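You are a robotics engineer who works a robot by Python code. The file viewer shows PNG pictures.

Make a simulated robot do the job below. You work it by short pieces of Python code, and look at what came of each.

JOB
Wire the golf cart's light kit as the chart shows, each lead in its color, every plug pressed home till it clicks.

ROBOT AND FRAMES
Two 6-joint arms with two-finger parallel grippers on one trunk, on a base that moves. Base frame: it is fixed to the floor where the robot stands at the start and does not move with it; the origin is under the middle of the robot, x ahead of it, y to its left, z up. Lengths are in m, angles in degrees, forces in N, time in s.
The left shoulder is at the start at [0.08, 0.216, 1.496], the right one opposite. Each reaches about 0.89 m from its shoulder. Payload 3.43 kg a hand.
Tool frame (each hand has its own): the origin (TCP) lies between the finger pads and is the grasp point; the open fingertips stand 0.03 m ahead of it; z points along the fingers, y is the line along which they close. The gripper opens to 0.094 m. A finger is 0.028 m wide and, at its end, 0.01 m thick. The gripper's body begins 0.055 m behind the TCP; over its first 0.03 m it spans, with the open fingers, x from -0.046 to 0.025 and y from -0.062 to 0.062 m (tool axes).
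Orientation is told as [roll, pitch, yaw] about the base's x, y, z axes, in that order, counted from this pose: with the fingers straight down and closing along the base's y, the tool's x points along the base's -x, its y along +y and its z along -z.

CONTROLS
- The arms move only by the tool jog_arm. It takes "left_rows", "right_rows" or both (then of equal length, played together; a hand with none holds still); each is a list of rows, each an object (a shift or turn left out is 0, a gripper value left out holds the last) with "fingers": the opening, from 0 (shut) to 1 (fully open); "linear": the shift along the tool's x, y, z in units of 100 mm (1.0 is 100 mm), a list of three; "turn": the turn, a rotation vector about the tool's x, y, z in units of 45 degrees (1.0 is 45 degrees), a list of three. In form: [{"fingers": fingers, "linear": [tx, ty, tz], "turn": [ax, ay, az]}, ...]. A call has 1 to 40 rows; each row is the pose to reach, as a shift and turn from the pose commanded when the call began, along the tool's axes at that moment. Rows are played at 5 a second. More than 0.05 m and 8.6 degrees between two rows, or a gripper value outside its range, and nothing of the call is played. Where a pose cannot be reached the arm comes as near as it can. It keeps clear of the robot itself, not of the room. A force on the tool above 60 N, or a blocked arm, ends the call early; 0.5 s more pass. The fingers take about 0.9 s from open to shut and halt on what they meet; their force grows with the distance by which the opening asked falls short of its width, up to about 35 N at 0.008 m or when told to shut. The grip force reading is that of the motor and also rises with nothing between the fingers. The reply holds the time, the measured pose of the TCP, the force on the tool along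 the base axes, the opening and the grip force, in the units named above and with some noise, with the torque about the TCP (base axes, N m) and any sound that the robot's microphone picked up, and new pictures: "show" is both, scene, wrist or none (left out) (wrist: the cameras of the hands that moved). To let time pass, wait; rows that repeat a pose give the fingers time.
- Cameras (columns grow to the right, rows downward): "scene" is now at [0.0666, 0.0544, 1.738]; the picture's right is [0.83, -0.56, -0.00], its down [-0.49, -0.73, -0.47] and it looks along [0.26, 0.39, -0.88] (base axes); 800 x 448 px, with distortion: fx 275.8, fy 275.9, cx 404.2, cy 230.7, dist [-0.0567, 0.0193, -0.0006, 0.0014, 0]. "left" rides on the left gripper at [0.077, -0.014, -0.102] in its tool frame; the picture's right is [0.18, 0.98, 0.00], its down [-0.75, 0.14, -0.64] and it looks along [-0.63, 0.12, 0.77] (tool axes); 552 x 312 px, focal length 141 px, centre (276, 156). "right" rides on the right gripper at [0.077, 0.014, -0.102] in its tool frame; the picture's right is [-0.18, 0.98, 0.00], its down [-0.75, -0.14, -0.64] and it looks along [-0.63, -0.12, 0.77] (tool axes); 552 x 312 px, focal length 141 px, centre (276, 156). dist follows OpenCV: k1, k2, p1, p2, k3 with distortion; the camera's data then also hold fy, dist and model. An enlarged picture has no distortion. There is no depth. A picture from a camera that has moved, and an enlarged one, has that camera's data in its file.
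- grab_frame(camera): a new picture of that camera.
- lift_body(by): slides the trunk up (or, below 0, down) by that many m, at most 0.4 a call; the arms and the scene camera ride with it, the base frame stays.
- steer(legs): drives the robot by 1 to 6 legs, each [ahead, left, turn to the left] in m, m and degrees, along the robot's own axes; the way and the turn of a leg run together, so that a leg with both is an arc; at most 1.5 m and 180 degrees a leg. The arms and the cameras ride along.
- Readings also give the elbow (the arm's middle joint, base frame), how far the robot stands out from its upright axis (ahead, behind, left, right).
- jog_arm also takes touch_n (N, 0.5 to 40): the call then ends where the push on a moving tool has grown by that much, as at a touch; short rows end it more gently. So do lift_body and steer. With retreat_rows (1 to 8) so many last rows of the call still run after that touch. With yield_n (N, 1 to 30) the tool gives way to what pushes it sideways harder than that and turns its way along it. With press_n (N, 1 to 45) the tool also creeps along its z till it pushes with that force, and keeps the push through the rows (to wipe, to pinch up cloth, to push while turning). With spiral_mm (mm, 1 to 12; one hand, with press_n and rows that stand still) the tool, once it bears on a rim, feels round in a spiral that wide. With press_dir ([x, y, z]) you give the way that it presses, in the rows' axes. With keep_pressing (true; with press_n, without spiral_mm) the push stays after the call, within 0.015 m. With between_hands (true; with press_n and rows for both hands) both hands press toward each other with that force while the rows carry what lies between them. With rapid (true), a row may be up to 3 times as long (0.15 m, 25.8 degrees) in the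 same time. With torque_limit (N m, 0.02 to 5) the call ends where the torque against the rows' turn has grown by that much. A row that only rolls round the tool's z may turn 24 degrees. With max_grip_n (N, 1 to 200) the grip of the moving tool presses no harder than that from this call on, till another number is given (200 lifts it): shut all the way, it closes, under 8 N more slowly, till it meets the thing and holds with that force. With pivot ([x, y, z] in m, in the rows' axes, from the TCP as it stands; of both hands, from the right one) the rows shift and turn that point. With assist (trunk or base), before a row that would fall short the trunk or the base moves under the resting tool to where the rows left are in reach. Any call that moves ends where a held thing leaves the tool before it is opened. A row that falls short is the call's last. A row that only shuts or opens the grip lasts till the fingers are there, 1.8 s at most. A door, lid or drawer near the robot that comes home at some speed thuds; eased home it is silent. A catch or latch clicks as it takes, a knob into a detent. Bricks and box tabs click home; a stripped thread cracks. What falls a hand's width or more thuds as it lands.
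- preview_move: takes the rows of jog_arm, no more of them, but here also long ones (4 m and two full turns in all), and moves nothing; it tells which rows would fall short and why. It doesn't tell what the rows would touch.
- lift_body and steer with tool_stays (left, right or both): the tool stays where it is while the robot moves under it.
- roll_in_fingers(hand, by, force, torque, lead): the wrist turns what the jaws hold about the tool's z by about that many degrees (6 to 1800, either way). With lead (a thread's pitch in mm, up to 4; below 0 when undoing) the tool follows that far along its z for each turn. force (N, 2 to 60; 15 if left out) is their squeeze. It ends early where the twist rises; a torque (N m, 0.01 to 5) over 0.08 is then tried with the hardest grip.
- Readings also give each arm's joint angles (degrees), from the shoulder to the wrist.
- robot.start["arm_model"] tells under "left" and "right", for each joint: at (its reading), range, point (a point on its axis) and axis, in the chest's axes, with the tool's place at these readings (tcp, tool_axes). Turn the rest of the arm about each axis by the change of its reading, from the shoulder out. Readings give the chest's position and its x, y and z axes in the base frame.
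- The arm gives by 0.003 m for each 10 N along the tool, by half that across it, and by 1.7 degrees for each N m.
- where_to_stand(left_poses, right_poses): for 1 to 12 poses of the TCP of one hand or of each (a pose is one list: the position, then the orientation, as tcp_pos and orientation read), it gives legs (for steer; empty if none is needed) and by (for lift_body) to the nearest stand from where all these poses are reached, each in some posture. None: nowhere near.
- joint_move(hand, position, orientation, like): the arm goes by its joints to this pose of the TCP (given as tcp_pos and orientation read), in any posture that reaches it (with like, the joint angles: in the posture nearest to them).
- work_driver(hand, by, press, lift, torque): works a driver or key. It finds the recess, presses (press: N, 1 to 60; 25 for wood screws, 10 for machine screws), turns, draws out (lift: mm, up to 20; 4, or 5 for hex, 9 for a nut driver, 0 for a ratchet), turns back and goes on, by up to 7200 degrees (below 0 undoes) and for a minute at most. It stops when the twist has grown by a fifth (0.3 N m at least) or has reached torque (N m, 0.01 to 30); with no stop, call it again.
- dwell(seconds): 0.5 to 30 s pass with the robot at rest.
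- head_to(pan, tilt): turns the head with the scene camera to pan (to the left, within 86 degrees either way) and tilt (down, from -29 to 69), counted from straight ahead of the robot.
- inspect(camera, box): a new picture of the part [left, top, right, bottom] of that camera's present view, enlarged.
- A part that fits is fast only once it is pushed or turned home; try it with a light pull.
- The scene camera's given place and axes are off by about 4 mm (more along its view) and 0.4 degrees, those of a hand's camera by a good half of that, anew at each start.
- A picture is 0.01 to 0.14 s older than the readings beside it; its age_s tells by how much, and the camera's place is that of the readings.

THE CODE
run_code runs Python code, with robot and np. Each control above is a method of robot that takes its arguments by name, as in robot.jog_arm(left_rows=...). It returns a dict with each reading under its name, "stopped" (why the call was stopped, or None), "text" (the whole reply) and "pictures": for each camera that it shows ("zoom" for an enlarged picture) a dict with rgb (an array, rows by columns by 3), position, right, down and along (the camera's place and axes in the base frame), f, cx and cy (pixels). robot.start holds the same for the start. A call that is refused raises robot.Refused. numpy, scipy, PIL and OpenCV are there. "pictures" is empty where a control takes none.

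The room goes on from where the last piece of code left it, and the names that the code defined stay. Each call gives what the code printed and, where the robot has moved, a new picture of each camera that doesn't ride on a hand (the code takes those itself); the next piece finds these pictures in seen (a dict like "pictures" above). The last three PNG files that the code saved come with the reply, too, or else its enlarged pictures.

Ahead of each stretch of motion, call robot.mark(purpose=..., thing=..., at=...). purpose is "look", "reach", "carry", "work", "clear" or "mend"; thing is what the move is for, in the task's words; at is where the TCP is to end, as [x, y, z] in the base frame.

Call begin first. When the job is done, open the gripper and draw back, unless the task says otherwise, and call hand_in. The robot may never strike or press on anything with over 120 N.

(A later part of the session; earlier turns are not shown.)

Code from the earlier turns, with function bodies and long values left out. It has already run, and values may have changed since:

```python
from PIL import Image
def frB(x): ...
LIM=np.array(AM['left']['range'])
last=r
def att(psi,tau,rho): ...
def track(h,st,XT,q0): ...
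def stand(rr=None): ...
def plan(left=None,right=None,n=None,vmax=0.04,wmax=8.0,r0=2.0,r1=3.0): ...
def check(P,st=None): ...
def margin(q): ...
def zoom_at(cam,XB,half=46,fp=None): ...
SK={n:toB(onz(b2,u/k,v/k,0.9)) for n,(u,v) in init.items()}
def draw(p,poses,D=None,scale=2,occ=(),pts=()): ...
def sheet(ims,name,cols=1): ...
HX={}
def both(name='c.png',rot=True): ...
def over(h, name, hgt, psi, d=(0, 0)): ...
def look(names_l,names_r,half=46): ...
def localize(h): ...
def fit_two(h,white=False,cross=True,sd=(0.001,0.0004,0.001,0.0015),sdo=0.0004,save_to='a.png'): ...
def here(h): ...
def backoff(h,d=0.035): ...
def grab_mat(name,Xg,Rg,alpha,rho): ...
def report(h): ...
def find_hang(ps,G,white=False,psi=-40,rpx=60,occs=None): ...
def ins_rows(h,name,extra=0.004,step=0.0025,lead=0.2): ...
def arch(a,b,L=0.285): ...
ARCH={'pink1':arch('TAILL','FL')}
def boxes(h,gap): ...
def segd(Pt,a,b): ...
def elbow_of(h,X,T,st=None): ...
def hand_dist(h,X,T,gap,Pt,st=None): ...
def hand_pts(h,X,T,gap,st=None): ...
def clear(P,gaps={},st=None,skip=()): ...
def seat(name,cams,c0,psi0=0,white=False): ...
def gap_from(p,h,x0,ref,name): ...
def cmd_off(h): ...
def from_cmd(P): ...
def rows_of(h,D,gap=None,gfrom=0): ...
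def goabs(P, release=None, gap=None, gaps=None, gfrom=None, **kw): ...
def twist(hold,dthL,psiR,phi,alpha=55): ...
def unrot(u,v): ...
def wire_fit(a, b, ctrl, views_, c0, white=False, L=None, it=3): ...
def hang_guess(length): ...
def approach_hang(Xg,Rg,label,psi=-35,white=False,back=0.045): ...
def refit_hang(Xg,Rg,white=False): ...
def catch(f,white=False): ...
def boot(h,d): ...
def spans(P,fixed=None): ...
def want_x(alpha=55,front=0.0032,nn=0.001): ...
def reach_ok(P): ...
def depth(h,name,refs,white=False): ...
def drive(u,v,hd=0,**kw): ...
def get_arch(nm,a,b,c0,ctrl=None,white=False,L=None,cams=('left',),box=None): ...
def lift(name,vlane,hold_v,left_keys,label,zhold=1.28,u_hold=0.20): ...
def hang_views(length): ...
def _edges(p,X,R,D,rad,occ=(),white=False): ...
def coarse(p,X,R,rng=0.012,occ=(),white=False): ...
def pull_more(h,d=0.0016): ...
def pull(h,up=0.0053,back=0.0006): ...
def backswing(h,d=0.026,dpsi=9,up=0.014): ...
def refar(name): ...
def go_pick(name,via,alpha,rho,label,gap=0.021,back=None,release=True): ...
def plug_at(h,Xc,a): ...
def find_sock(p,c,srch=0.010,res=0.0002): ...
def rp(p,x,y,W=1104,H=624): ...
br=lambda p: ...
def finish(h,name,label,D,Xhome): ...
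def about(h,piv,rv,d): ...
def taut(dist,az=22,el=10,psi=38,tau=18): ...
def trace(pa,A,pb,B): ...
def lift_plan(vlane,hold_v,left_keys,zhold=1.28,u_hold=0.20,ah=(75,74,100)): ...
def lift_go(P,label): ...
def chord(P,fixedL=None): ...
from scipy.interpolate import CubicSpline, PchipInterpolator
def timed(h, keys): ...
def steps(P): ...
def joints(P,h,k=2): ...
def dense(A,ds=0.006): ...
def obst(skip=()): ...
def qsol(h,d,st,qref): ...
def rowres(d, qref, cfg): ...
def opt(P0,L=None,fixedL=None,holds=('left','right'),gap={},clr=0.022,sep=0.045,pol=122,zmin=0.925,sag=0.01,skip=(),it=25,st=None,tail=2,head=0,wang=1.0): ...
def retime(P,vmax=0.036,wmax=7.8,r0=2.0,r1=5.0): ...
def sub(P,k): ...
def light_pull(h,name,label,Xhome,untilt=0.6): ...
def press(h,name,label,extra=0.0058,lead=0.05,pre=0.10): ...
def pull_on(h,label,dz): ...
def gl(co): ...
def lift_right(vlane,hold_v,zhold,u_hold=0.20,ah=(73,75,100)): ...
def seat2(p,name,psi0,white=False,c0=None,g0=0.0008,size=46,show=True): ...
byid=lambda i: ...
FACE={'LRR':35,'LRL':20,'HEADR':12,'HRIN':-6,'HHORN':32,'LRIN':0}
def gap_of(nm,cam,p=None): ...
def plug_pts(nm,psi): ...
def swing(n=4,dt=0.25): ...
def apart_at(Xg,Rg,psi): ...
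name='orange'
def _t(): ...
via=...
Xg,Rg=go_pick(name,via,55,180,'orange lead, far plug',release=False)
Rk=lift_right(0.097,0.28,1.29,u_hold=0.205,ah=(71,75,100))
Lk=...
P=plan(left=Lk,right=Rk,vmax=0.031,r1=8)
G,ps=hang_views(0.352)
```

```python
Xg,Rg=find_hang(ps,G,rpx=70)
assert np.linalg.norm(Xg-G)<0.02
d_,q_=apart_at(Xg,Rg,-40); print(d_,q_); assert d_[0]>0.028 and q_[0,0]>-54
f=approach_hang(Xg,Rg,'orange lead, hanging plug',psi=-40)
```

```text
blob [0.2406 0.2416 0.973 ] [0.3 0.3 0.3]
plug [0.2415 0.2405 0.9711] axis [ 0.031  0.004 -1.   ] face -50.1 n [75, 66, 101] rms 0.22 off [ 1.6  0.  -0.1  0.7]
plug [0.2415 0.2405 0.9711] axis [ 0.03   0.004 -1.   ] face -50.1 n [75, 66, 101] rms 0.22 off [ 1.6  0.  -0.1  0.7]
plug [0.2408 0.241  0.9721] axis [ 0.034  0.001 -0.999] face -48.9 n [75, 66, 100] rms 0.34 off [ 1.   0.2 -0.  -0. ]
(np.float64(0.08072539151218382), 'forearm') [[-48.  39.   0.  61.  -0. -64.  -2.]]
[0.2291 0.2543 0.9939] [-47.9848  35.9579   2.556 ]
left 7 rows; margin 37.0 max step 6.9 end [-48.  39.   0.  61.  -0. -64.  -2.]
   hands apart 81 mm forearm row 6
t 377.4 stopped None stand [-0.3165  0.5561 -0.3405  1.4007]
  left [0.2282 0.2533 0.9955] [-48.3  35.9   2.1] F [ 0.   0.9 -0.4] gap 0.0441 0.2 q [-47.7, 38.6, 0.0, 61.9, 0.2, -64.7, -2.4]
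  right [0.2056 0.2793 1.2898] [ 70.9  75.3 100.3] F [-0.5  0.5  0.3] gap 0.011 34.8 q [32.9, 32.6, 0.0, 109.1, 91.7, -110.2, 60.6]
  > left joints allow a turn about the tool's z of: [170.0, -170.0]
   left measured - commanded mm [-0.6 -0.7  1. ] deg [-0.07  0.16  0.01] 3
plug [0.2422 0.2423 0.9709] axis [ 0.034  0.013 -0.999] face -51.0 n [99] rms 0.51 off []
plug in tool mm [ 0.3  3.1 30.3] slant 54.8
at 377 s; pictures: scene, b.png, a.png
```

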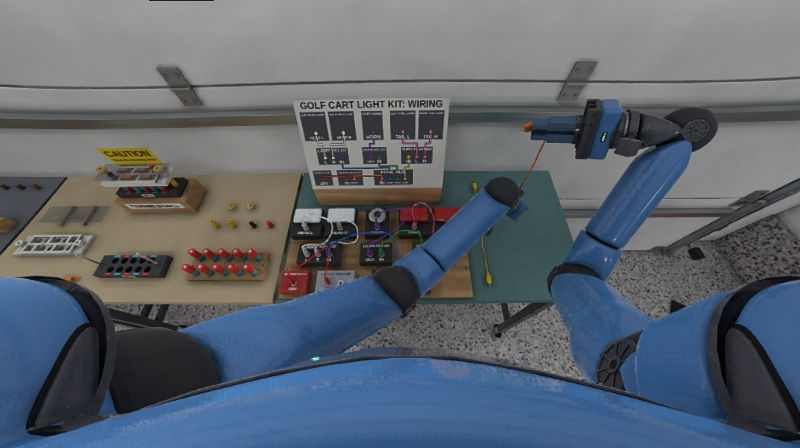

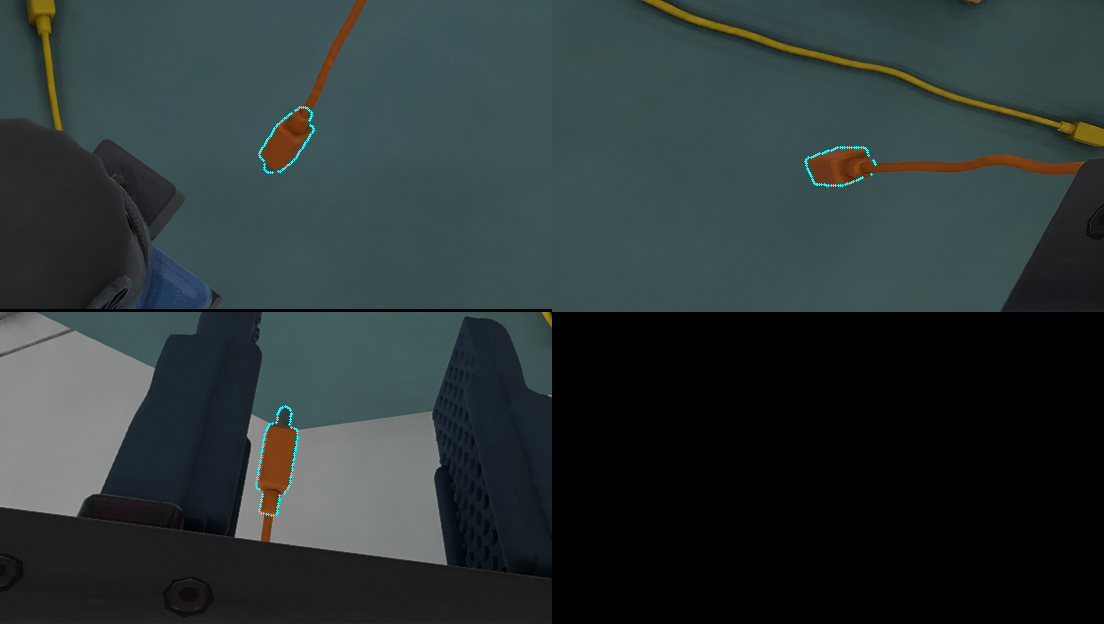

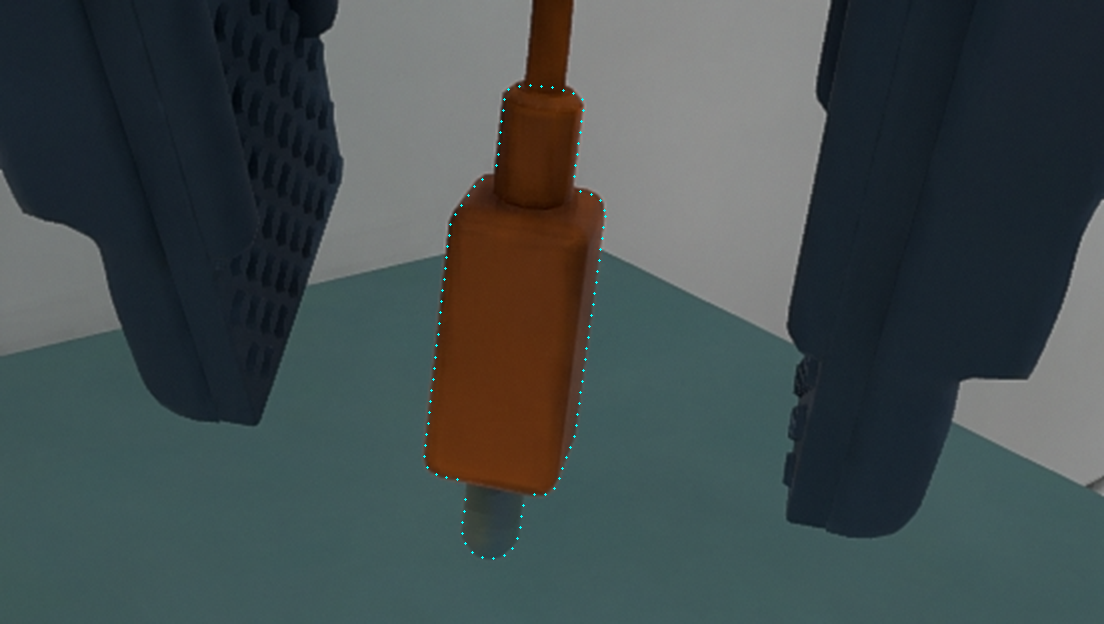

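```python
f=refit_hang(f[0],f[1]); print(catch(f)); print(np.round(HX['left']*1000,2))
S='VOUT'
Lk=[(5,(0.255,0.36,1.06),(-38,41,1)),(10,(0.21,0.52,1.125),(-25,45,0)),(14,(0.125,0.64,1.085),(-11,43,0)),(18,(0.04,0.715,1.0),(1,37,0)),(20,*over('left',S,0.028,4,(-0.004,-0.004))),(22,*over('left',S,0.010,5))]
Rk=[(6,(0.10,0.29,1.19),(58,72,70)),(11,(0.065,0.32,1.10),(53,56,32)),(16,(0.02,0.41,1.02),(50,44,8)),(22,*over('right',(0.003,0.525,0.925),0.0,50))]
P0={'left':timed('left',Lk),'right':timed('right',Rk)}; check(P0); chord(P0)
ARCH['chart']=np.array([[0.328,v,z] for v in np.arange(0.38,0.62,0.012) for z in np.arange(0.98,1.16,0.012)])
Po=opt(P0,L=(0.215,0.283),tail=3,sag=0.055,it=10,pol=125,clr=0.035); del ARCH['chart']
P=retime(Po); check(P); clear(P); chord(P); steps(P); print(reach_ok(P)); print(np.round(np.c_[P['left'],P['right']],3))
```

```text
plug [0.2422 0.2423 0.9709] axis [ 0.032  0.016 -0.999] face -51.0 n [99] rms 0.47 off []
plug in tool mm [ 0.3  3.1 30.3] slant 54.6
t 378.5 stopped None stand [-0.3164  0.556  -0.3405  1.4007]
  left [0.2298 0.2581 0.9928] [-48.5  35.9   2. ] F [ 0.4 -0.  -0.7] gap 0.0113 35.1 q [-47.3, 38.3, 0.0, 61.9, 0.5, -64.4, -2.8]
  right [0.2057 0.2792 1.2898] [ 70.9  75.3 100.3] F [ 1.   0.8 -0.1] gap 0.011 34.7 q [32.9, 32.6, 0.0, 109.1, 91.7, -110.2, 60.6]
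  > left joints allow a turn about the tool's z of: [170.0, -170.0]
   left measured - commanded mm [-0.5  1.   0.1] deg [-0.08  0.18 -0.02] 4
in hand [-1.4   0.3  28.76 54.47] from [-1.66  0.   29.37 54.81] n 31 rms 0.51
left plug front clear of fingertips mm 2.74 tip edge middle at n 0.42
True
[-1.4   0.3  28.76 54.47]
left 22 rows; margin 2.4 max step 7.6 end [-16. -34.   0. 136. -13. -69.  23.]
right 22 rows; margin 2.6 max step 10.2 end [-28. -29.   0. 139.  13. -78. -22.]
   chord (mm, from boot axis, azimuth +left) [(277, 90, -70), (254, 95, -66), (231, 101, -60), (214, 110, -52), (206, 118, -43), (202, 125, -32), (201, 131, -16), (206, 132, 2), (218, 126, 16), (233, 119, 24), (248, 113, 28), (261, 108, 30), (267, 104, 32), (268, 99, 32), (265, 96, 32), (262, 96, 33), (258, 96, 35), (250, 96, 35), (242, 96, 35), (232, 96, 34), (224, 96, 31), (221, 97, 30)]
opt cost 38.1 worst [0.0, 0.2, 0.0, 0.0, 0.0, 0.0, 0.1, 0.1, 0.0, 0.2, 0.3, 0.0, 0.0, 0.2, 0.0, 0.0, 0.0, 0.0, 0.0, 0.0, 0.1, 0.1, 0.0, 0.3]
left 22 rows; margin 5.7 max step 7.5 end [-16. -34.   0. 136. -13. -69.  23.]
right 22 rows; margin 5.4 max step 10.4 end [-28. -29.   0. 139.  13. -78. -22.]
   left to plugs 13 mm tips row 21 | end 13 tips
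   left to red 11 mm fingers row 21 | end 11 fingers
   hands apart 49 mm forearm row 2
   chord (mm, from boot axis, azimuth +left) [(281, 90, -72), (256, 95, -68), (232, 104, -61), (219, 113, -51), (214, 120, -39), (214, 124, -25), (215, 125, -10), (215, 123, 2), (215, 119, 11), (215, 115, 16), (215, 111, 19), (215, 108, 19), (214, 106, 19), (214, 105, 18), (214, 105, 18), (215, 105, 19), (218, 103, 23), (224, 100, 28), (230, 97, 33), (230, 96, 33), (222, 96, 31), (221, 97, 30)]
   left path 0.667 steps mm [12, 28, 36, 36, 36, 36, 36, 36, 36, 36, 36, 36, 36, 36, 36, 36, 36, 32, 25, 17, 10, 4] deg [1, 3, 4, 4, 4, 4, 4, 4, 4, 4, 4, 4, 4, 3, 3, 2, 1, 1, 1, 0, 1, 0]
   right path 0.475 steps mm [12, 27, 35, 34, 33, 31, 27, 22, 20, 18, 18, 19, 20, 23, 25, 25, 24, 20, 15, 15, 11, 3] deg [2, 5, 7, 7, 7, 7, 7, 7, 7, 7, 7, 7, 7, 5, 4, 3, 4, 5, 4, 3, 1, 0]
every row is in reach
True
[[  0.233   0.269   0.999 -47.466  36.245   1.831   0.196   0.281   1.282  69.546  75.431  97.947]
 [  0.24    0.293   1.011 -45.158  37.116   1.511   0.175   0.286   1.266  66.762  75.426  92.57 ]
 [  0.249   0.323   1.028 -42.104  38.174   1.109   0.149   0.292   1.245  63.646  74.852  85.619]
 [  0.256   0.354   1.045 -38.846  39.127   0.719   0.123   0.299   1.223  60.848  73.805  78.523]
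 [  0.259   0.385   1.062 -35.308  39.933   0.355   0.1     0.307   1.201  58.33   72.27   71.25 ]
 [  0.258   0.416   1.08  -31.472  40.553   0.042   0.082   0.315   1.178  56.124  70.211  63.859]
 [  0.25    0.447   1.097 -27.427  40.906  -0.212   0.069   0.324   1.157  54.501  67.678  56.539]
 [  0.236   0.477   1.11  -23.269  40.897  -0.428   0.061   0.333   1.138  53.908  64.903  49.497]
 [  0.216   0.506   1.119 -19.046  40.478  -0.625   0.056   0.343   1.122  54.286  62.075  42.829]
 [  0.194   0.533   1.12  -14.938  39.588  -0.799   0.052   0.354   1.108  55.446  59.399  36.738]
 [  0.169   0.559   1.116 -10.964  38.464  -0.948   0.048   0.365   1.095  57.287  56.958  31.134]
 [  0.144   0.583   1.108  -7.131  37.259  -1.061   0.042   0.378   1.083  59.627  54.761  25.904]
 [  0.119   0.605   1.095  -3.509  36.083  -1.124   0.034   0.392   1.07   61.886  52.857  21.019]
 [  0.097   0.626   1.076  -0.273  35.042  -1.134   0.025   0.408   1.055  63.138  51.435  16.581]
 [  0.079   0.645   1.052   2.371  34.287  -1.045   0.016   0.424   1.038  62.963  50.003  12.649]
 [  0.063   0.664   1.026   4.115  34.016  -0.854   0.007   0.439   1.021  61.465  48.026   9.193]
 [  0.046   0.685   1.002   4.782  34.259  -0.594  -0.      0.455   1.005  58.634  45.133   6.14 ]
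 [  0.031   0.707   0.984   4.536  34.783  -0.297  -0.004   0.469   0.992  54.822  41.362   3.675]
 [  0.022   0.726   0.97    4.042  35.303  -0.072  -0.006   0.481   0.983  51.396  37.836   1.961]
 [  0.02    0.738   0.957   4.189  35.566   0.01   -0.009   0.493   0.976  49.799  35.495   0.772]
 [  0.023   0.738   0.948   4.822  35.523  -0.003  -0.012   0.503   0.972  50.056  34.77    0.183]
 [  0.024   0.739   0.944   5.     35.533   0.     -0.013   0.506   0.97   50.     34.472   0.   ]]
at 379 s; pictures: scene, a.png, b.png
```

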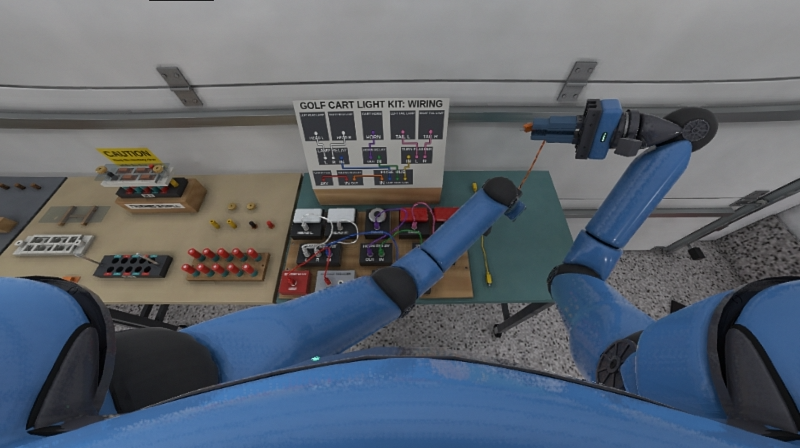

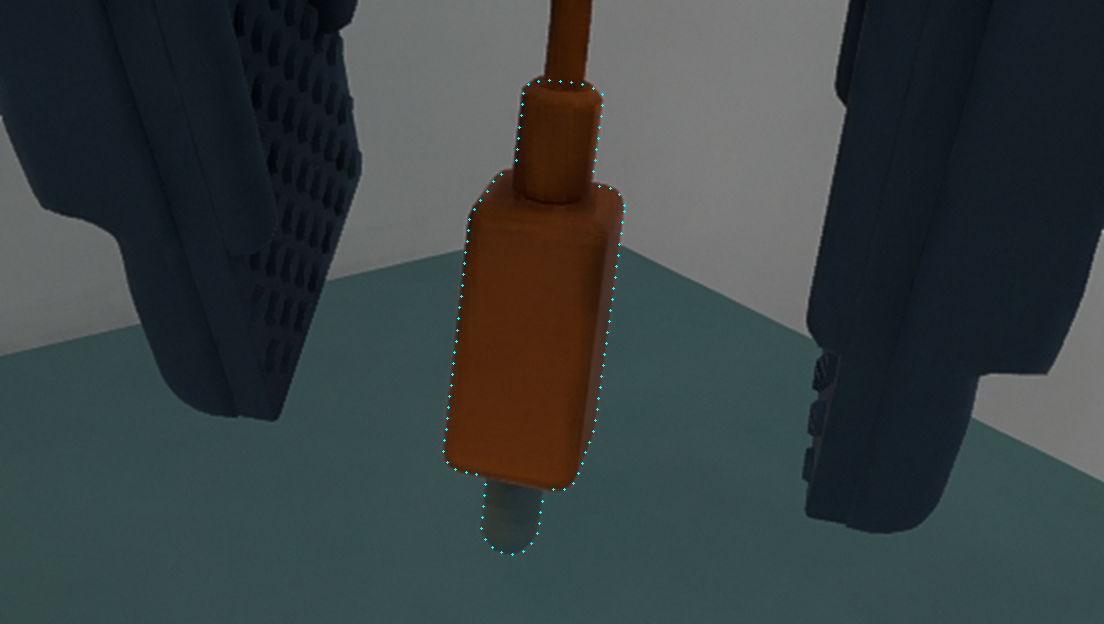

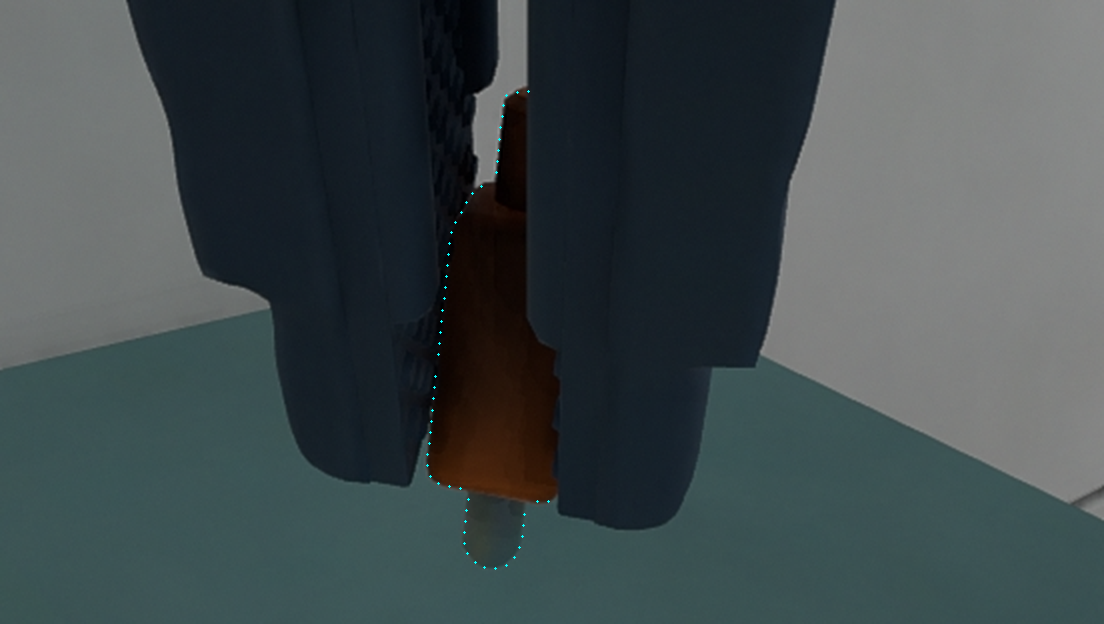

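```python
robot.mark(purpose='carry',thing='orange lead to VOLTAGE REDUCER OUT',at=frB(P['left'][-1,:3]).tolist())
goabs(P)
look(['VOUT','HIN'],['VOUT','HIN','HTURN']); localize('left'); localize('right')
HX['left'],_=fit_two('left',save_to='a.png'); report('left'); ins_rows('left','VOUT')
s_=zoom_at('scene',np.array([0.08,0.63,0.96]),65); Image.fromarray(s_['rgb']).save('b.png')
```

```text
t 383.4 stopped None stand [-0.3168  0.5562 -0.3405  1.4007]
  left [0.0229 0.7397 0.9453] [ 4.6 35.6 -0.1] F [-0.3  0.1 -0.5] gap 0.0113 35.2 q [-15.7, -34.2, 0.0, 136.5, -12.8, -68.9, 21.9]
  right [-0.0118  0.5061  0.97  ] [49.9 34.6 -0.2] F [ 0.3 -0.1 -0.4] gap 0.011 34.7 q [-27.6, -28.8, 0.0, 138.7, 12.9, -77.7, -21.9]
  > left joints allow a turn about the tool's z of: [190.0, -150.0]
  > right joints allow a turn about the tool's z of: [190.0, -150.0]
   left measured - commanded mm [-1.3  0.2  1.3] deg [-0.06 -0.07 -0.22] 5
   right measured - commanded mm [ 1.   0.1 -0.2] deg [ 0.05 -0.16  0.02] 6
left 484 [('VOUT', [0.1, -0.1], 0.92)]
left 485 [('HIN', [0.0, -0.6], 0.96)]
right 486 [('VOUT', [1.1, 3.6], 0.92), ('HIN', [1.1, 2.3], 0.93)]
right 487 [('VOUT', [1.2, 3.7], 0.92), ('HIN', [1.1, 2.3], 0.94)]
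right 488 [('HTURN', [1.1, 1.7], 0.94)]
left located: shift mm [ 0.41  0.24 -0.31] turn 0.01 n 2 rms 0.15
right located: shift mm [ 0.02 -0.85 -0.87] turn 0.02 n 5 rms 0.16
left in hand [-1.48  0.23 28.88 53.83  0.02  0.05] n 41 26 rms 0.53
left plug front clear of fingertips mm 2.66 tip edge middle at n 0.53
tip over socket mm [-0.88  0.45 11.15] axis [-0.009 -0.002 -1.   ]
at 383 s; pictures: scene, a.png, b.png
```

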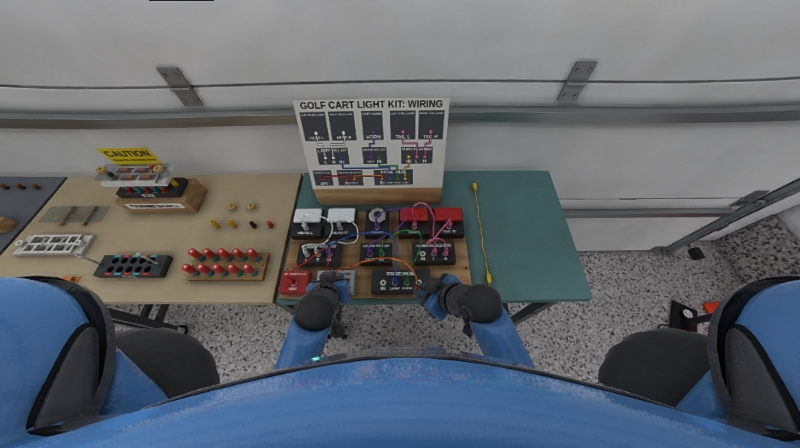

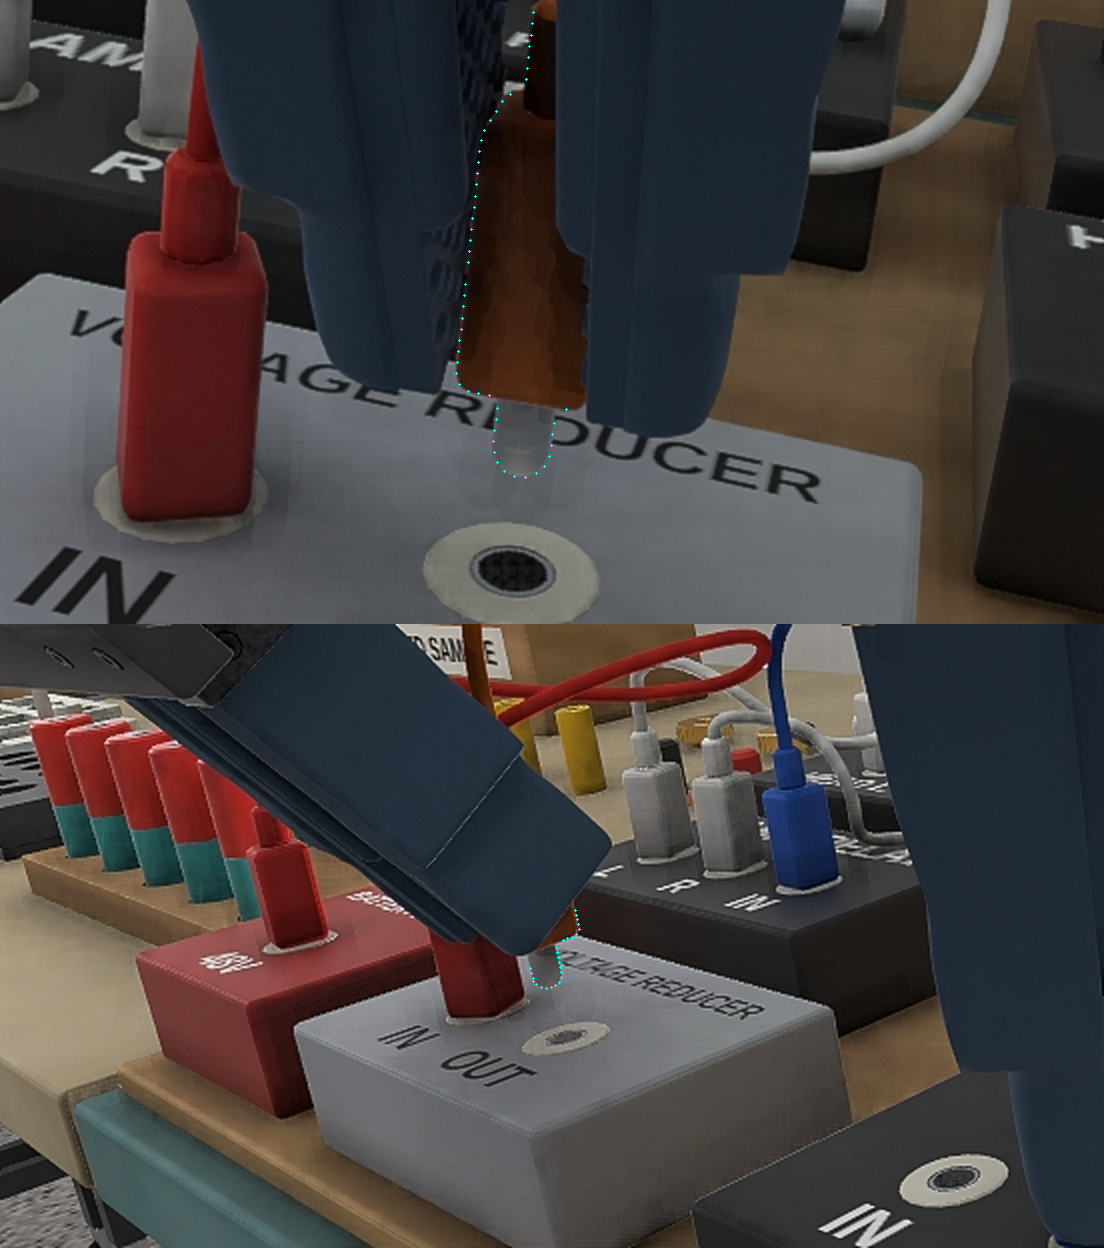

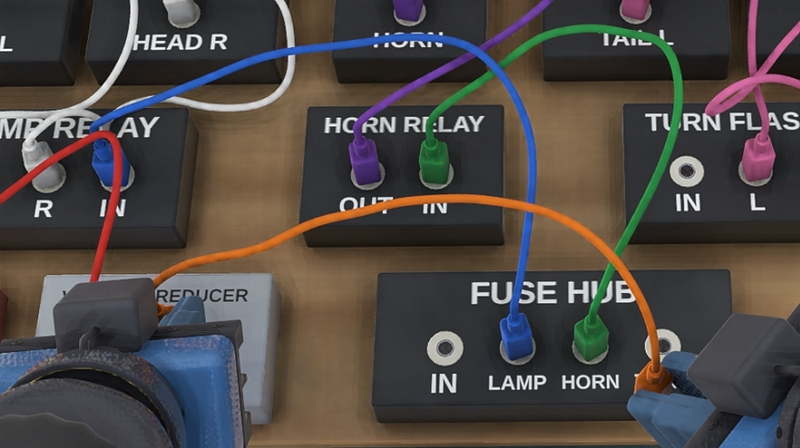

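```python
ok=press('left','VOUT','orange plug into VOLTAGE REDUCER OUT',extra=0.0058); print(ok)
depth('left','VOUT',['HIN'])
```

```text
tip over socket mm [-0.88  0.45 11.15] axis [-0.009 -0.002 -1.   ]
t 385.7 stopped None stand [-0.3198  0.5555 -0.3351  1.4   ]
  left [0.0241 0.7389 0.9247] [ 5.2 36.1  0.4] F [-4.7  1.1 14.3] gap 0.0113 35.0 q [-16.2, -34.1, 0.0, 132.4, -13.8, -65.0, 23.5]
  right [-0.0136  0.5053  0.9695] [49.7 34.7 -0.3] F [0.1 0.3 0.1] gap 0.011 35.4 q [-27.5, -28.8, 0.0, 138.6, 12.9, -77.6, -21.9]
  > left joints allow a turn about the tool's z of: [190.0, -150.0]
  > heard: snap
   left measured - commanded mm [-1.2 -0.1  7.5] deg [ 0.21 -0.68  0.  ] 6
from home mm [ 0.77 -0.2   0.6 ]
t 386.6 stopped None stand [-0.3168  0.5547 -0.346   1.4007]
  left [0.0248 0.7391 0.9243] [ 5.  36.3  0.1] F [-2.3  1.1  0.8] gap 0.0113 34.5 q [-16.5, -34.4, 0.0, 132.6, -14.1, -64.7, 24.0]
  right [-0.0115  0.505   0.9695] [49.8 34.7 -0.2] F [-0.3  0.3 -0.3] gap 0.011 34.8 q [-27.5, -28.8, 0.0, 138.7, 12.9, -77.7, -21.9]
  > left joints allow a turn about the tool's z of: [190.0, -150.0]
   left measured - commanded mm [ 0.1  0.2 -0.4] deg [-0.02  0.04  0.01] 7
after pull, from home mm [ 1.45 -0.02  0.16]
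True
left located: shift mm [-0.5  -0.26 -0.86] turn 0.01 n 1 rms 0.08
left in hand [-1.61  0.2  28.83 53.94  0.    0.  ] n 37 0 rms 0.69
VOUT front face over socket mm [ 0.69 -0.43 -0.24]
at 387 s; pictures: scene, a.png
```

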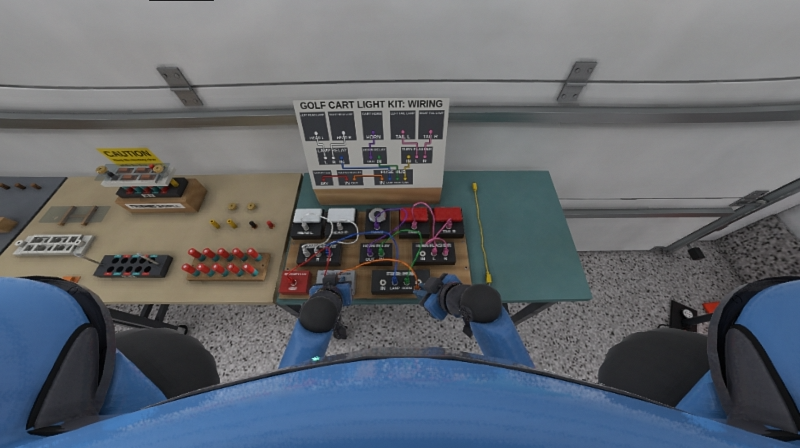

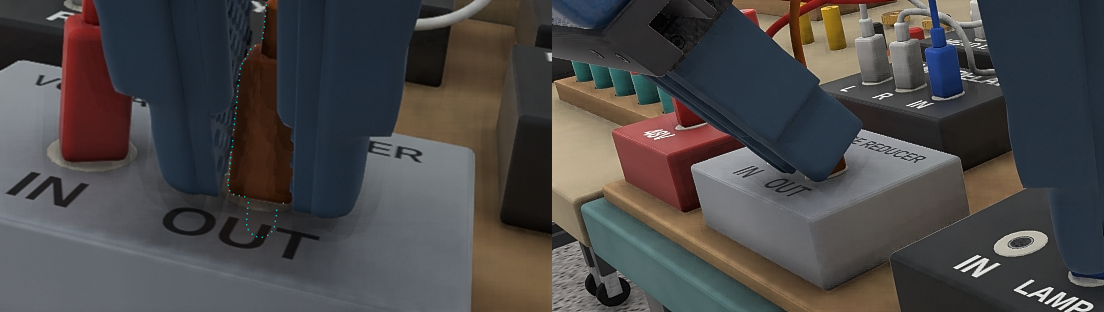

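```python
r=pull_on('left','orange plug in VOLTAGE REDUCER OUT',0.0016); FACE['VOUT']=5
print(here('left'),here('right'))
import inspect as _i
```

```text
t 387.1 stopped None stand [-0.3169  0.5574 -0.3351  1.3995]
  left [0.0245 0.7389 0.9242] [ 5.4 35.9  0.4] F [-1.9  1.3 -3.7] gap 0.0113 35.0 q [-16.8, -34.3, 0.0, 132.7, -14.4, -65.3, 24.3]
  right [-0.011   0.5066  0.9697] [49.7 34.6 -0.3] F [-0.  -0.1  0.6] gap 0.011 35.1 q [-27.5, -28.8, 0.0, 138.7, 12.9, -77.7, -21.9]
  > left joints allow a turn about the tool's z of: [190.0, -140.0]
   left measured - commanded mm [-0.2  0.  -2. ] deg [0.15 0.39 0.05] 8
from home [ 1.2  -0.16  0.12]
[ 0.0245  0.7389  0.9242  5.3548 35.9265  0.4414] [-0.011   0.5066  0.9697 49.6855 34.5799 -0.2996]
at 387 s; pictures: scene
```

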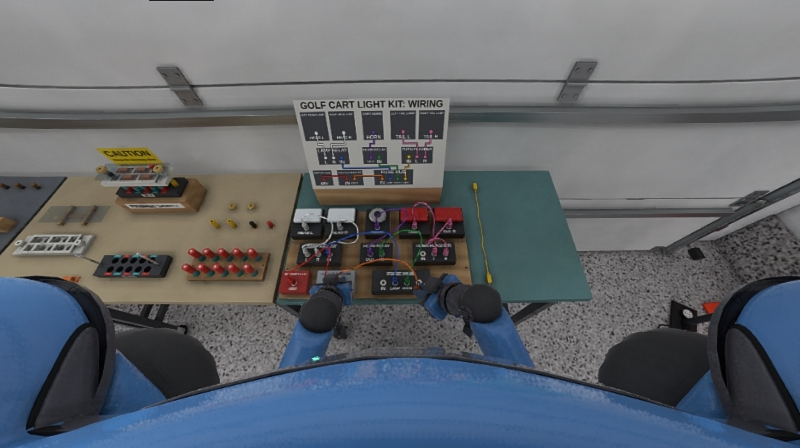

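```python
q=zoom_at('scene',np.array([0.09,0.62,0.92]),110); Image.fromarray(q['rgb']).save('b.png')
both()
```

```text
at 387 s; pictures: b.png, c.png
```

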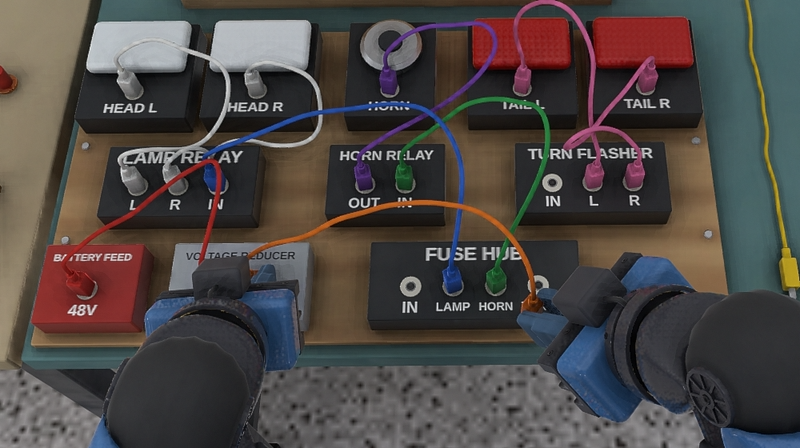

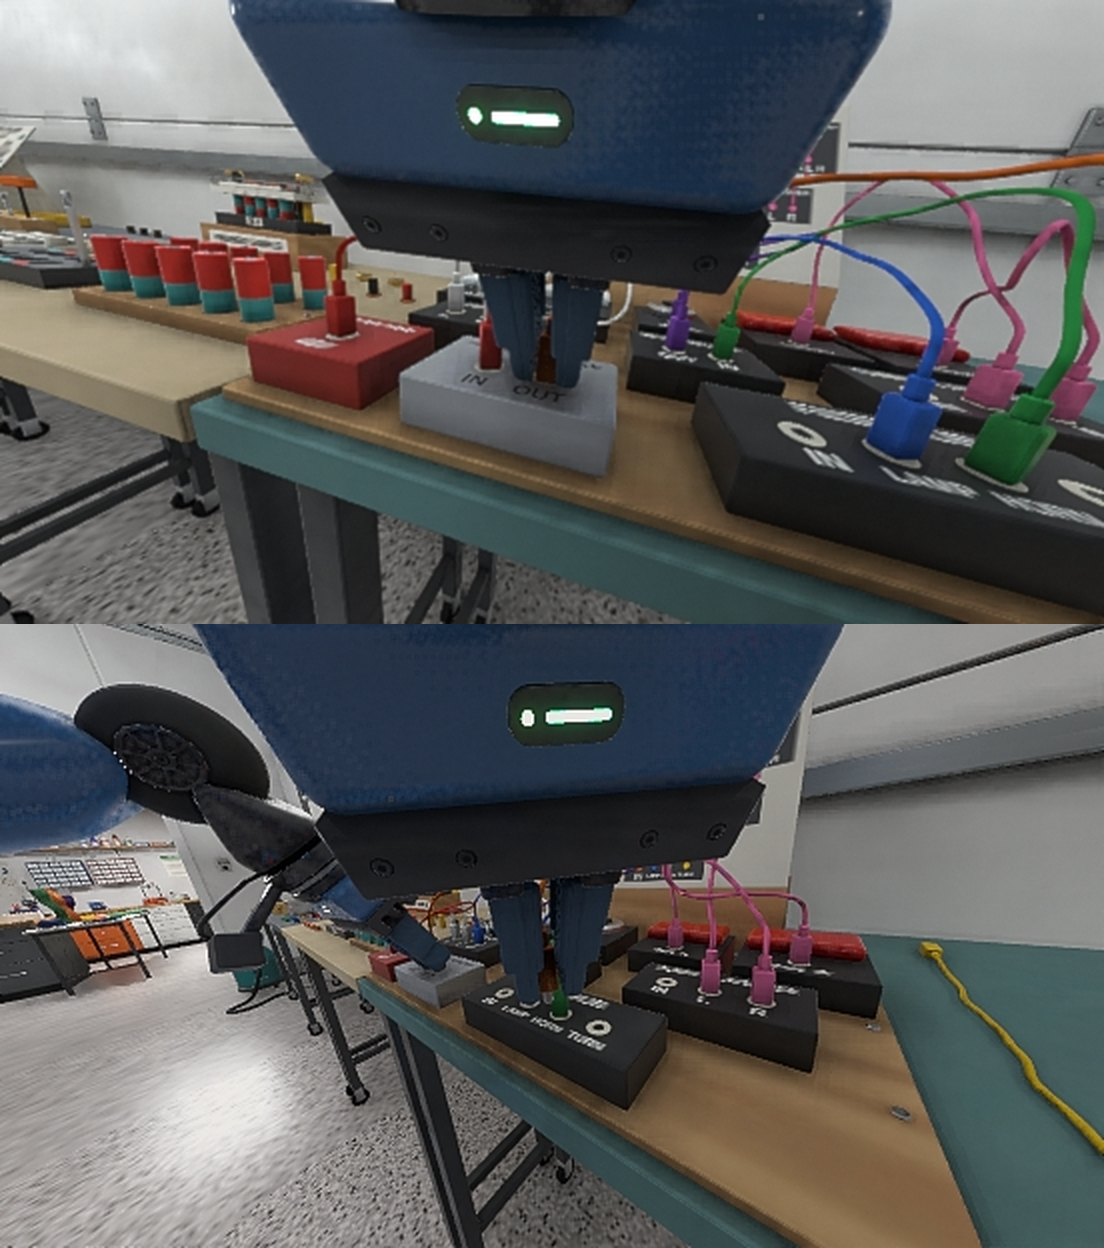

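```python
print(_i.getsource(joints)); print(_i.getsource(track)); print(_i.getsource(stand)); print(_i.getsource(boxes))
print({k:np.round(v,4).tolist() for k,v in SK.items()})
for v0 in (0.557,0.58,0.605):
  st=np.array(stand()).copy(); st[1]=v0
  for psi in (15,20,25,30,35,40):
    X,a=over('right','HIN',-0.012,psi); 
    Q=track('right',st,[(X,att(*a))],last['right_joint angles'])
    dd={nm:hand_dist('right',X,att(*a),0.02,A,st) for nm,A in ARCH.items()}
    print(v0,psi,np.round(Q[-1]),round(margin(Q[-1]),1),{k:(round(v[0]*1000),v[1]) for k,v in dd.items() if v[0]<0.02})
```

```text
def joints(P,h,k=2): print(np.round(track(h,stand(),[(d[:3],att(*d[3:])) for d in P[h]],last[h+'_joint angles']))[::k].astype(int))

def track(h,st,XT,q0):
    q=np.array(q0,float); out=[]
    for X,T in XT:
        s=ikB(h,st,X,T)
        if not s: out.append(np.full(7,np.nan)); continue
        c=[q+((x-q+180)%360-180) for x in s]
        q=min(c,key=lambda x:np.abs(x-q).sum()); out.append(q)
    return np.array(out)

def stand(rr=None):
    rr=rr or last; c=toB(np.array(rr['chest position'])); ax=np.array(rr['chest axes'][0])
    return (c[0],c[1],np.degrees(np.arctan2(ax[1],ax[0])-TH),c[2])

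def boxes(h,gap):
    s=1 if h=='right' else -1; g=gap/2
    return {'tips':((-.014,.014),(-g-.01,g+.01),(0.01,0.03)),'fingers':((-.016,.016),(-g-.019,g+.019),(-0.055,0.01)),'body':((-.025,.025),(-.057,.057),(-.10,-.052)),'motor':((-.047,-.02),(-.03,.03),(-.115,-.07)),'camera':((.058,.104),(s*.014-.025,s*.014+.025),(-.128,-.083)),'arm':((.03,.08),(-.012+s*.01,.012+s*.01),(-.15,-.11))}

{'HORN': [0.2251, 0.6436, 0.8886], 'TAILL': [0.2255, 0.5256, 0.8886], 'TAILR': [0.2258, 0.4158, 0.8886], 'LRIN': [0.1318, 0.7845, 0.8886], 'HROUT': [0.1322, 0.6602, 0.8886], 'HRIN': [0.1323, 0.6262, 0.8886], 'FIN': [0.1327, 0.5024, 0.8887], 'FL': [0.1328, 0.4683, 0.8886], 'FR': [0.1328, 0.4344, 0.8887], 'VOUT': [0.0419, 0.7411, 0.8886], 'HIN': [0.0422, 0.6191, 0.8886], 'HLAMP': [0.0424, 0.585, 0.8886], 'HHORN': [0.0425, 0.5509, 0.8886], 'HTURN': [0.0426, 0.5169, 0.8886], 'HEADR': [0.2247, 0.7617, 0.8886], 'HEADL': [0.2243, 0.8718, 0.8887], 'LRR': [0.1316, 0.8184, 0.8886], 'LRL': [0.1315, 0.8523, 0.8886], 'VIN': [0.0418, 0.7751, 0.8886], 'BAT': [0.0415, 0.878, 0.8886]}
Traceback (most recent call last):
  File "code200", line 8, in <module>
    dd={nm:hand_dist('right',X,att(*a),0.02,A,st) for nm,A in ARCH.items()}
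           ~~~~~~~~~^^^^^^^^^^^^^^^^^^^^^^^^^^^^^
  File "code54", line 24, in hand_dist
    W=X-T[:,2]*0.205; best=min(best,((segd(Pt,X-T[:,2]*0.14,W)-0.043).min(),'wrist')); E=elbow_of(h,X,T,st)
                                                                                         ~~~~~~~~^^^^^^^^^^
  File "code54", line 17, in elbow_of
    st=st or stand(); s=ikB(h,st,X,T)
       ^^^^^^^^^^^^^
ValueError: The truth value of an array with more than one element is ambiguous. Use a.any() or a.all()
at 387 s; pictures: none, as the robot has not moved
```

```python
for v0 in (0.557,0.58,0.605):
  st=list(stand()); st[1]=v0; st=tuple(st)
  for psi in (15,20,25,30,35,40):
    X,a=over('right','HIN',-0.012,psi); 
    Q=track('right',st,[(X,att(*a))],last['right_joint angles'])
    dd={nm:hand_dist('right',X,att(*a),0.02,A,st) for nm,A in ARCH.items()}
    print(v0,psi,np.round(Q[-1]),round(margin(Q[-1]),1),{k:(round(v[0]*1000),v[1]) for k,v in dd.items() if v[0]<0.02})
print(LIM)
```

```text
0.557 15 [-59. -11.   0. 117. -24. -81.  43.] 29.5 {'blue': (4, 'fingers'), 'plugs': (3, 'fingers')}
0.557 20 [-58. -12.   0. 119. -20. -78.  36.] 28.4 {'blue': (3, 'fingers'), 'plugs': (2, 'fingers')}
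0.557 25 [-55. -13.   0. 120. -17. -76.  30.] 27.5 {'blue': (2, 'fingers'), 'plugs': (1, 'fingers')}
0.557 30 [-53. -14.   0. 120. -13. -74.  23.] 26.7 {'blue': (1, 'fingers'), 'plugs': (0, 'fingers')}
0.557 35 [-50. -15.   0. 121.  -9. -72.  15.] 26.2 {'green': (16, 'body'), 'blue': (-1, 'fingers'), 'plugs': (-2, 'fingers')}
0.557 40 [-48. -15.   0. 121.  -4. -72.   7.] 25.9 {'green': (11, 'body'), 'blue': (-3, 'fingers'), 'plugs': (-4, 'fingers')}
0.58 15 [-57. -14.   0. 120. -22. -80.  40.] 26.8 {'blue': (4, 'fingers'), 'plugs': (3, 'fingers')}
0.58 20 [-55. -15.   0. 121. -19. -77.  34.] 25.8 {'blue': (3, 'fingers'), 'plugs': (2, 'fingers')}
0.58 25 [-52. -16.   0. 122. -15. -75.  27.] 25.0 {'blue': (2, 'fingers'), 'plugs': (1, 'fingers')}
0.58 30 [-50. -17.   0. 123. -11. -73.  20.] 24.4 {'blue': (1, 'fingers'), 'plugs': (0, 'fingers')}
0.58 35 [-47. -18.   0. 123.  -7. -71.  12.] 23.9 {'green': (16, 'body'), 'blue': (-1, 'fingers'), 'plugs': (-2, 'fingers')}
0.58 40 [-44. -18.   0. 123.  -2. -71.   4.] 23.7 {'green': (11, 'body'), 'blue': (-3, 'fingers'), 'plugs': (-4, 'fingers')}
0.605 15 [-54. -18.   0. 123. -21. -78.  38.] 24.1 {'blue': (4, 'fingers'), 'plugs': (3, 'fingers')}
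0.605 20 [-51. -19.   0. 124. -17. -75.  31.] 23.3 {'blue': (3, 'fingers'), 'plugs': (2, 'fingers')}
0.605 25 [-48. -20.   0. 124. -13. -73.  23.] 22.6 {'blue': (2, 'fingers'), 'plugs': (1, 'fingers')}
0.605 30 [-46. -20.   0. 125.  -9. -71.  16.] 22.1 {'blue': (1, 'fingers'), 'plugs': (0, 'fingers')}
0.605 35 [-42. -21.   0. 125.  -4. -70.   7.] 21.8 {'green': (16, 'body'), 'blue': (-1, 'fingers'), 'plugs': (-2, 'fingers')}
0.605 40 [-39. -21.   0. 125.   1. -70.  -1.] 21.7 {'green': (11, 'body'), 'blue': (-3, 'fingers'), 'plugs': (-4, 'fingers')}
[[-107.  107.]
 [ -66.  124.]
 [   0.    0.]
 [   2.  147.]
 [-164.  164.]
 [-115.  115.]
 [-172.  172.]]
at 387 s; pictures: none, as the robot has not moved
```

```python
ARCH['orange']=np.array(PchipInterpolator(np.linspace(0,1,7),np.array([[0.042,0.741,0.925],[0.043,0.737,0.96],[0.045,0.715,0.995],[0.045,0.66,1.02],[0.04,0.60,1.03],[0.025,0.545,1.02],boot('right',here('right'))]))(np.linspace(0,1,40)))
ps=[zoom_at('scene',np.array([0.04,0.63,0.98]),80),zoom_at('left',np.array([0.04,0.63,0.98]),140)]
sheet([draw(p,[],pts=ARCH['orange'][::2],scale=800/p['rgb'].shape[1]).rotate(0 if p['cam']=='scene' else 180) for p in ps],'c.png',1)
Lk=[backoff('left',0.033),((-0.006,0.742,0.985),(-4,36,0)),((0.025,0.745,1.045),(-17,39,0)),((0.10,0.74,1.09),(-27,44,0))]
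Xo,ao=over('right','HIN',0.012,20); print(Xo,ao)
Rk=[((-0.012,0.535,0.967),(38,35,0)),((-0.008,0.560,0.962),(27,35,0))]
P=plan(left=Lk,right=Rk,vmax=0.03); check(P); joints(P,'left'); joints(P,'right'); clear(P,{'left':0.021}); steps(P)
```

```text
[0.019  0.6107 0.946 ] [20.     34.4719  0.    ]
left 11 rows; margin -5.2 max step 15.6 end [  9. -12.   0. 147.  24. -97. -24.]
right 11 rows; margin 8.3 max step 5.9 end [-53. -22.   0. 133. -15. -79.  24.]
[[-18 -35   0 134 -15 -67  26]
 [-16 -39   0 143 -11 -70  17]
 [ -1 -36   0 151   6 -78  -9]
 [  7 -26   0 152  17 -89 -21]
 [  9 -15   0 149  23 -96 -24]
 [  9 -12   0 147  24 -97 -24]]
[[-28 -29   0 139  12 -78 -20]
 [-35 -28   0 138   6 -76 -10]
 [-41 -27   0 137  -1 -75   2]
 [-47 -25   0 136  -8 -76  13]
 [-52 -23   0 134 -13 -78  21]
 [-53 -22   0 133 -15 -79  24]]
   left to plugs 7 mm tips row 0 | end 162 tips
   left to red 10 mm fingers row 0 | end 96 tips
   left to orange 2 mm tips row 0 | end 77 fingers
   right to green 22 mm tips row 10 | end 22 tips
   right to orange -7 mm fingers row 4 | end 12 fingers
   hands apart 128 mm body row 1
   left path 0.227 steps mm [9, 21, 25, 24, 26, 27, 27, 27, 22, 14, 5] deg [0, 0, 5, 7, 5, 5, 4, 4, 2, 1, 0]
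   right path 0.054 steps mm [2, 5, 6, 6, 6, 6, 6, 6, 5, 3, 1] deg [1, 2, 3, 3, 3, 3, 3, 3, 2, 1, 1]
at 387 s; pictures: c.png
```

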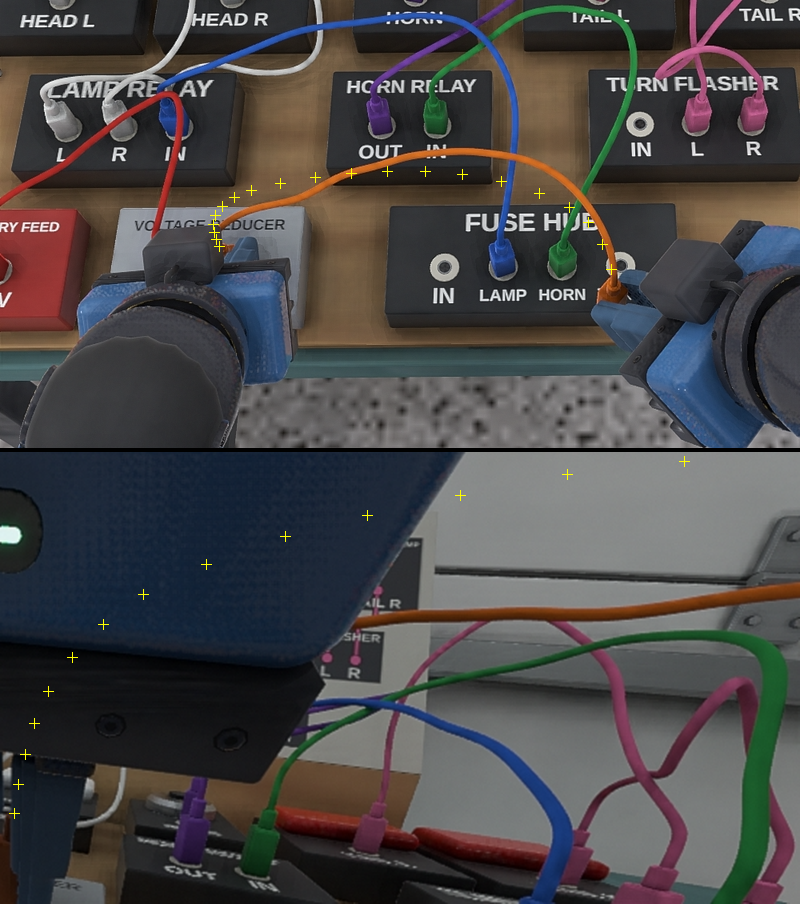

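```python
del ARCH['orange']
Lk=[backoff('left',0.028),((-0.012,0.741,0.953),(-12,35,0)),((-0.014,0.738,0.957),(-25,35,0))]
Rk=[((-0.012,0.533,0.967),(39,35,0)),((-0.009,0.556,0.962),(29,35,0))]
P=plan(left=Lk,right=Rk,vmax=0.02); check(P); joints(P,'left'); joints(P,'right'); clear(P,{'left':0.021}); steps(P); chord(P,SK['VOUT']+[0,0,0.035])
ok=reach_ok(P)
```

```text
left 8 rows; margin 5.7 max step 16.8 end [  8. -40.   0. 141.  19. -72. -34.]
right 8 rows; margin 8.3 max step 8.2 end [-52. -23.   0. 134. -13. -78.  21.]
[[-18 -34   0 134 -15 -67  25]
 [-18 -39   0 139 -12 -67  21]
 [ -2 -41   0 141   7 -66 -12]
 [  7 -40   0 141  18 -71 -31]]
[[-29 -29   0 139  11 -77 -19]
 [-38 -28   0 138   3 -75  -5]
 [-46 -26   0 136  -7 -76  11]
 [-51 -23   0 134 -12 -78  20]]
   left to plugs 7 mm tips row 0 | end 40 tips
   left to red 8 mm fingers row 0 | end 39 tips
   right to green 22 mm tips row 7 | end 22 tips
   hands apart 89 mm body row 7
   left path 0.055 steps mm [6, 15, 16, 8, 4, 3, 2, 1] deg [0, 0, 4, 7, 7, 6, 4, 1]
   right path 0.05 steps mm [3, 7, 9, 9, 9, 7, 5, 2] deg [1, 3, 4, 4, 4, 3, 2, 1]
   chord (mm, from boot axis, azimuth +left) [(221, 102, 32), (215, 102, 34), (207, 103, 38), (199, 103, 41), (191, 103, 45), (185, 103, 49), (181, 103, 51), (180, 103, 52)]
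every row is in reach
at 387 s; pictures: scene
```

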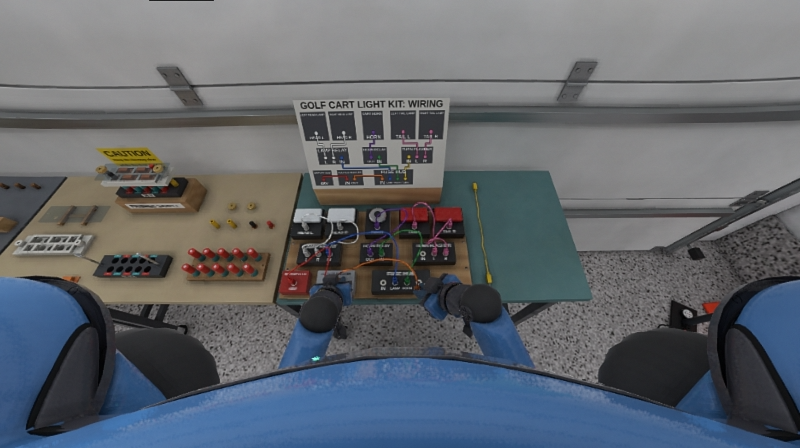

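```python
robot.mark(purpose='clear',thing='orange plug in VOLTAGE REDUCER OUT',at=frB(P['left'][-1,:3]).tolist())
goabs(P,release='left',gap=0.021)
robot.mark(purpose='carry',thing='second orange plug to FUSE HUB IN',at=frB(here('right')[:3]+[0,0.048,0]).tolist())
drive(-0.317,0.605)
q=zoom_at('scene',np.array([0.09,0.66,0.92]),90); Image.fromarray(q['rgb']).save('b.png'); both()
```

```text
t 389.7 stopped None stand [-0.3147  0.5555 -0.3405  1.4007]
  left [-0.0126  0.7389  0.9571] [-25.   35.2   0. ] F [-0.1  0.3  0.3] gap 0.0211 0.1 q [9.0, -39.4, 0.0, 140.9, 19.6, -72.2, -34.9]
  right [-0.0079  0.5566  0.9631] [29.1 35.  -0. ] F [0.2 0.  0.3] gap 0.011 35.0 q [-51.8, -22.8, 0.0, 133.6, -12.9, -78.2, 21.2]
  > left joints allow a turn about the tool's z of: [130.0, -200.0]
  > right joints allow a turn about the tool's z of: [150.0, -190.0]
   left measured - commanded mm [1.1 0.7 0.1] deg [-0.04 -0.12 -0.05] 9
   right measured - commanded mm [1.  0.6 1. ] deg [-0.01 -0.02  0.14] 7
t 391.3 stopped None stand [-0.3187  0.6078 -0.0923  1.4002]
  left [-0.0159  0.7907  0.9563] [-25.   35.1  -0.2] F [ 0.3  0.1 -0.8] gap 0.0211 0.0 q [9.0, -39.4, 0.0, 140.9, 19.6, -72.1, -34.8]
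  right [-0.0097  0.6078  0.9629] [29.3 35.  -0.1] F [-0.  -0.4  0.7] gap 0.011 35.3 q [-51.8, -22.8, 0.0, 133.7, -12.9, -78.2, 21.2]
at 392 s; pictures: scene, b.png, c.png
```

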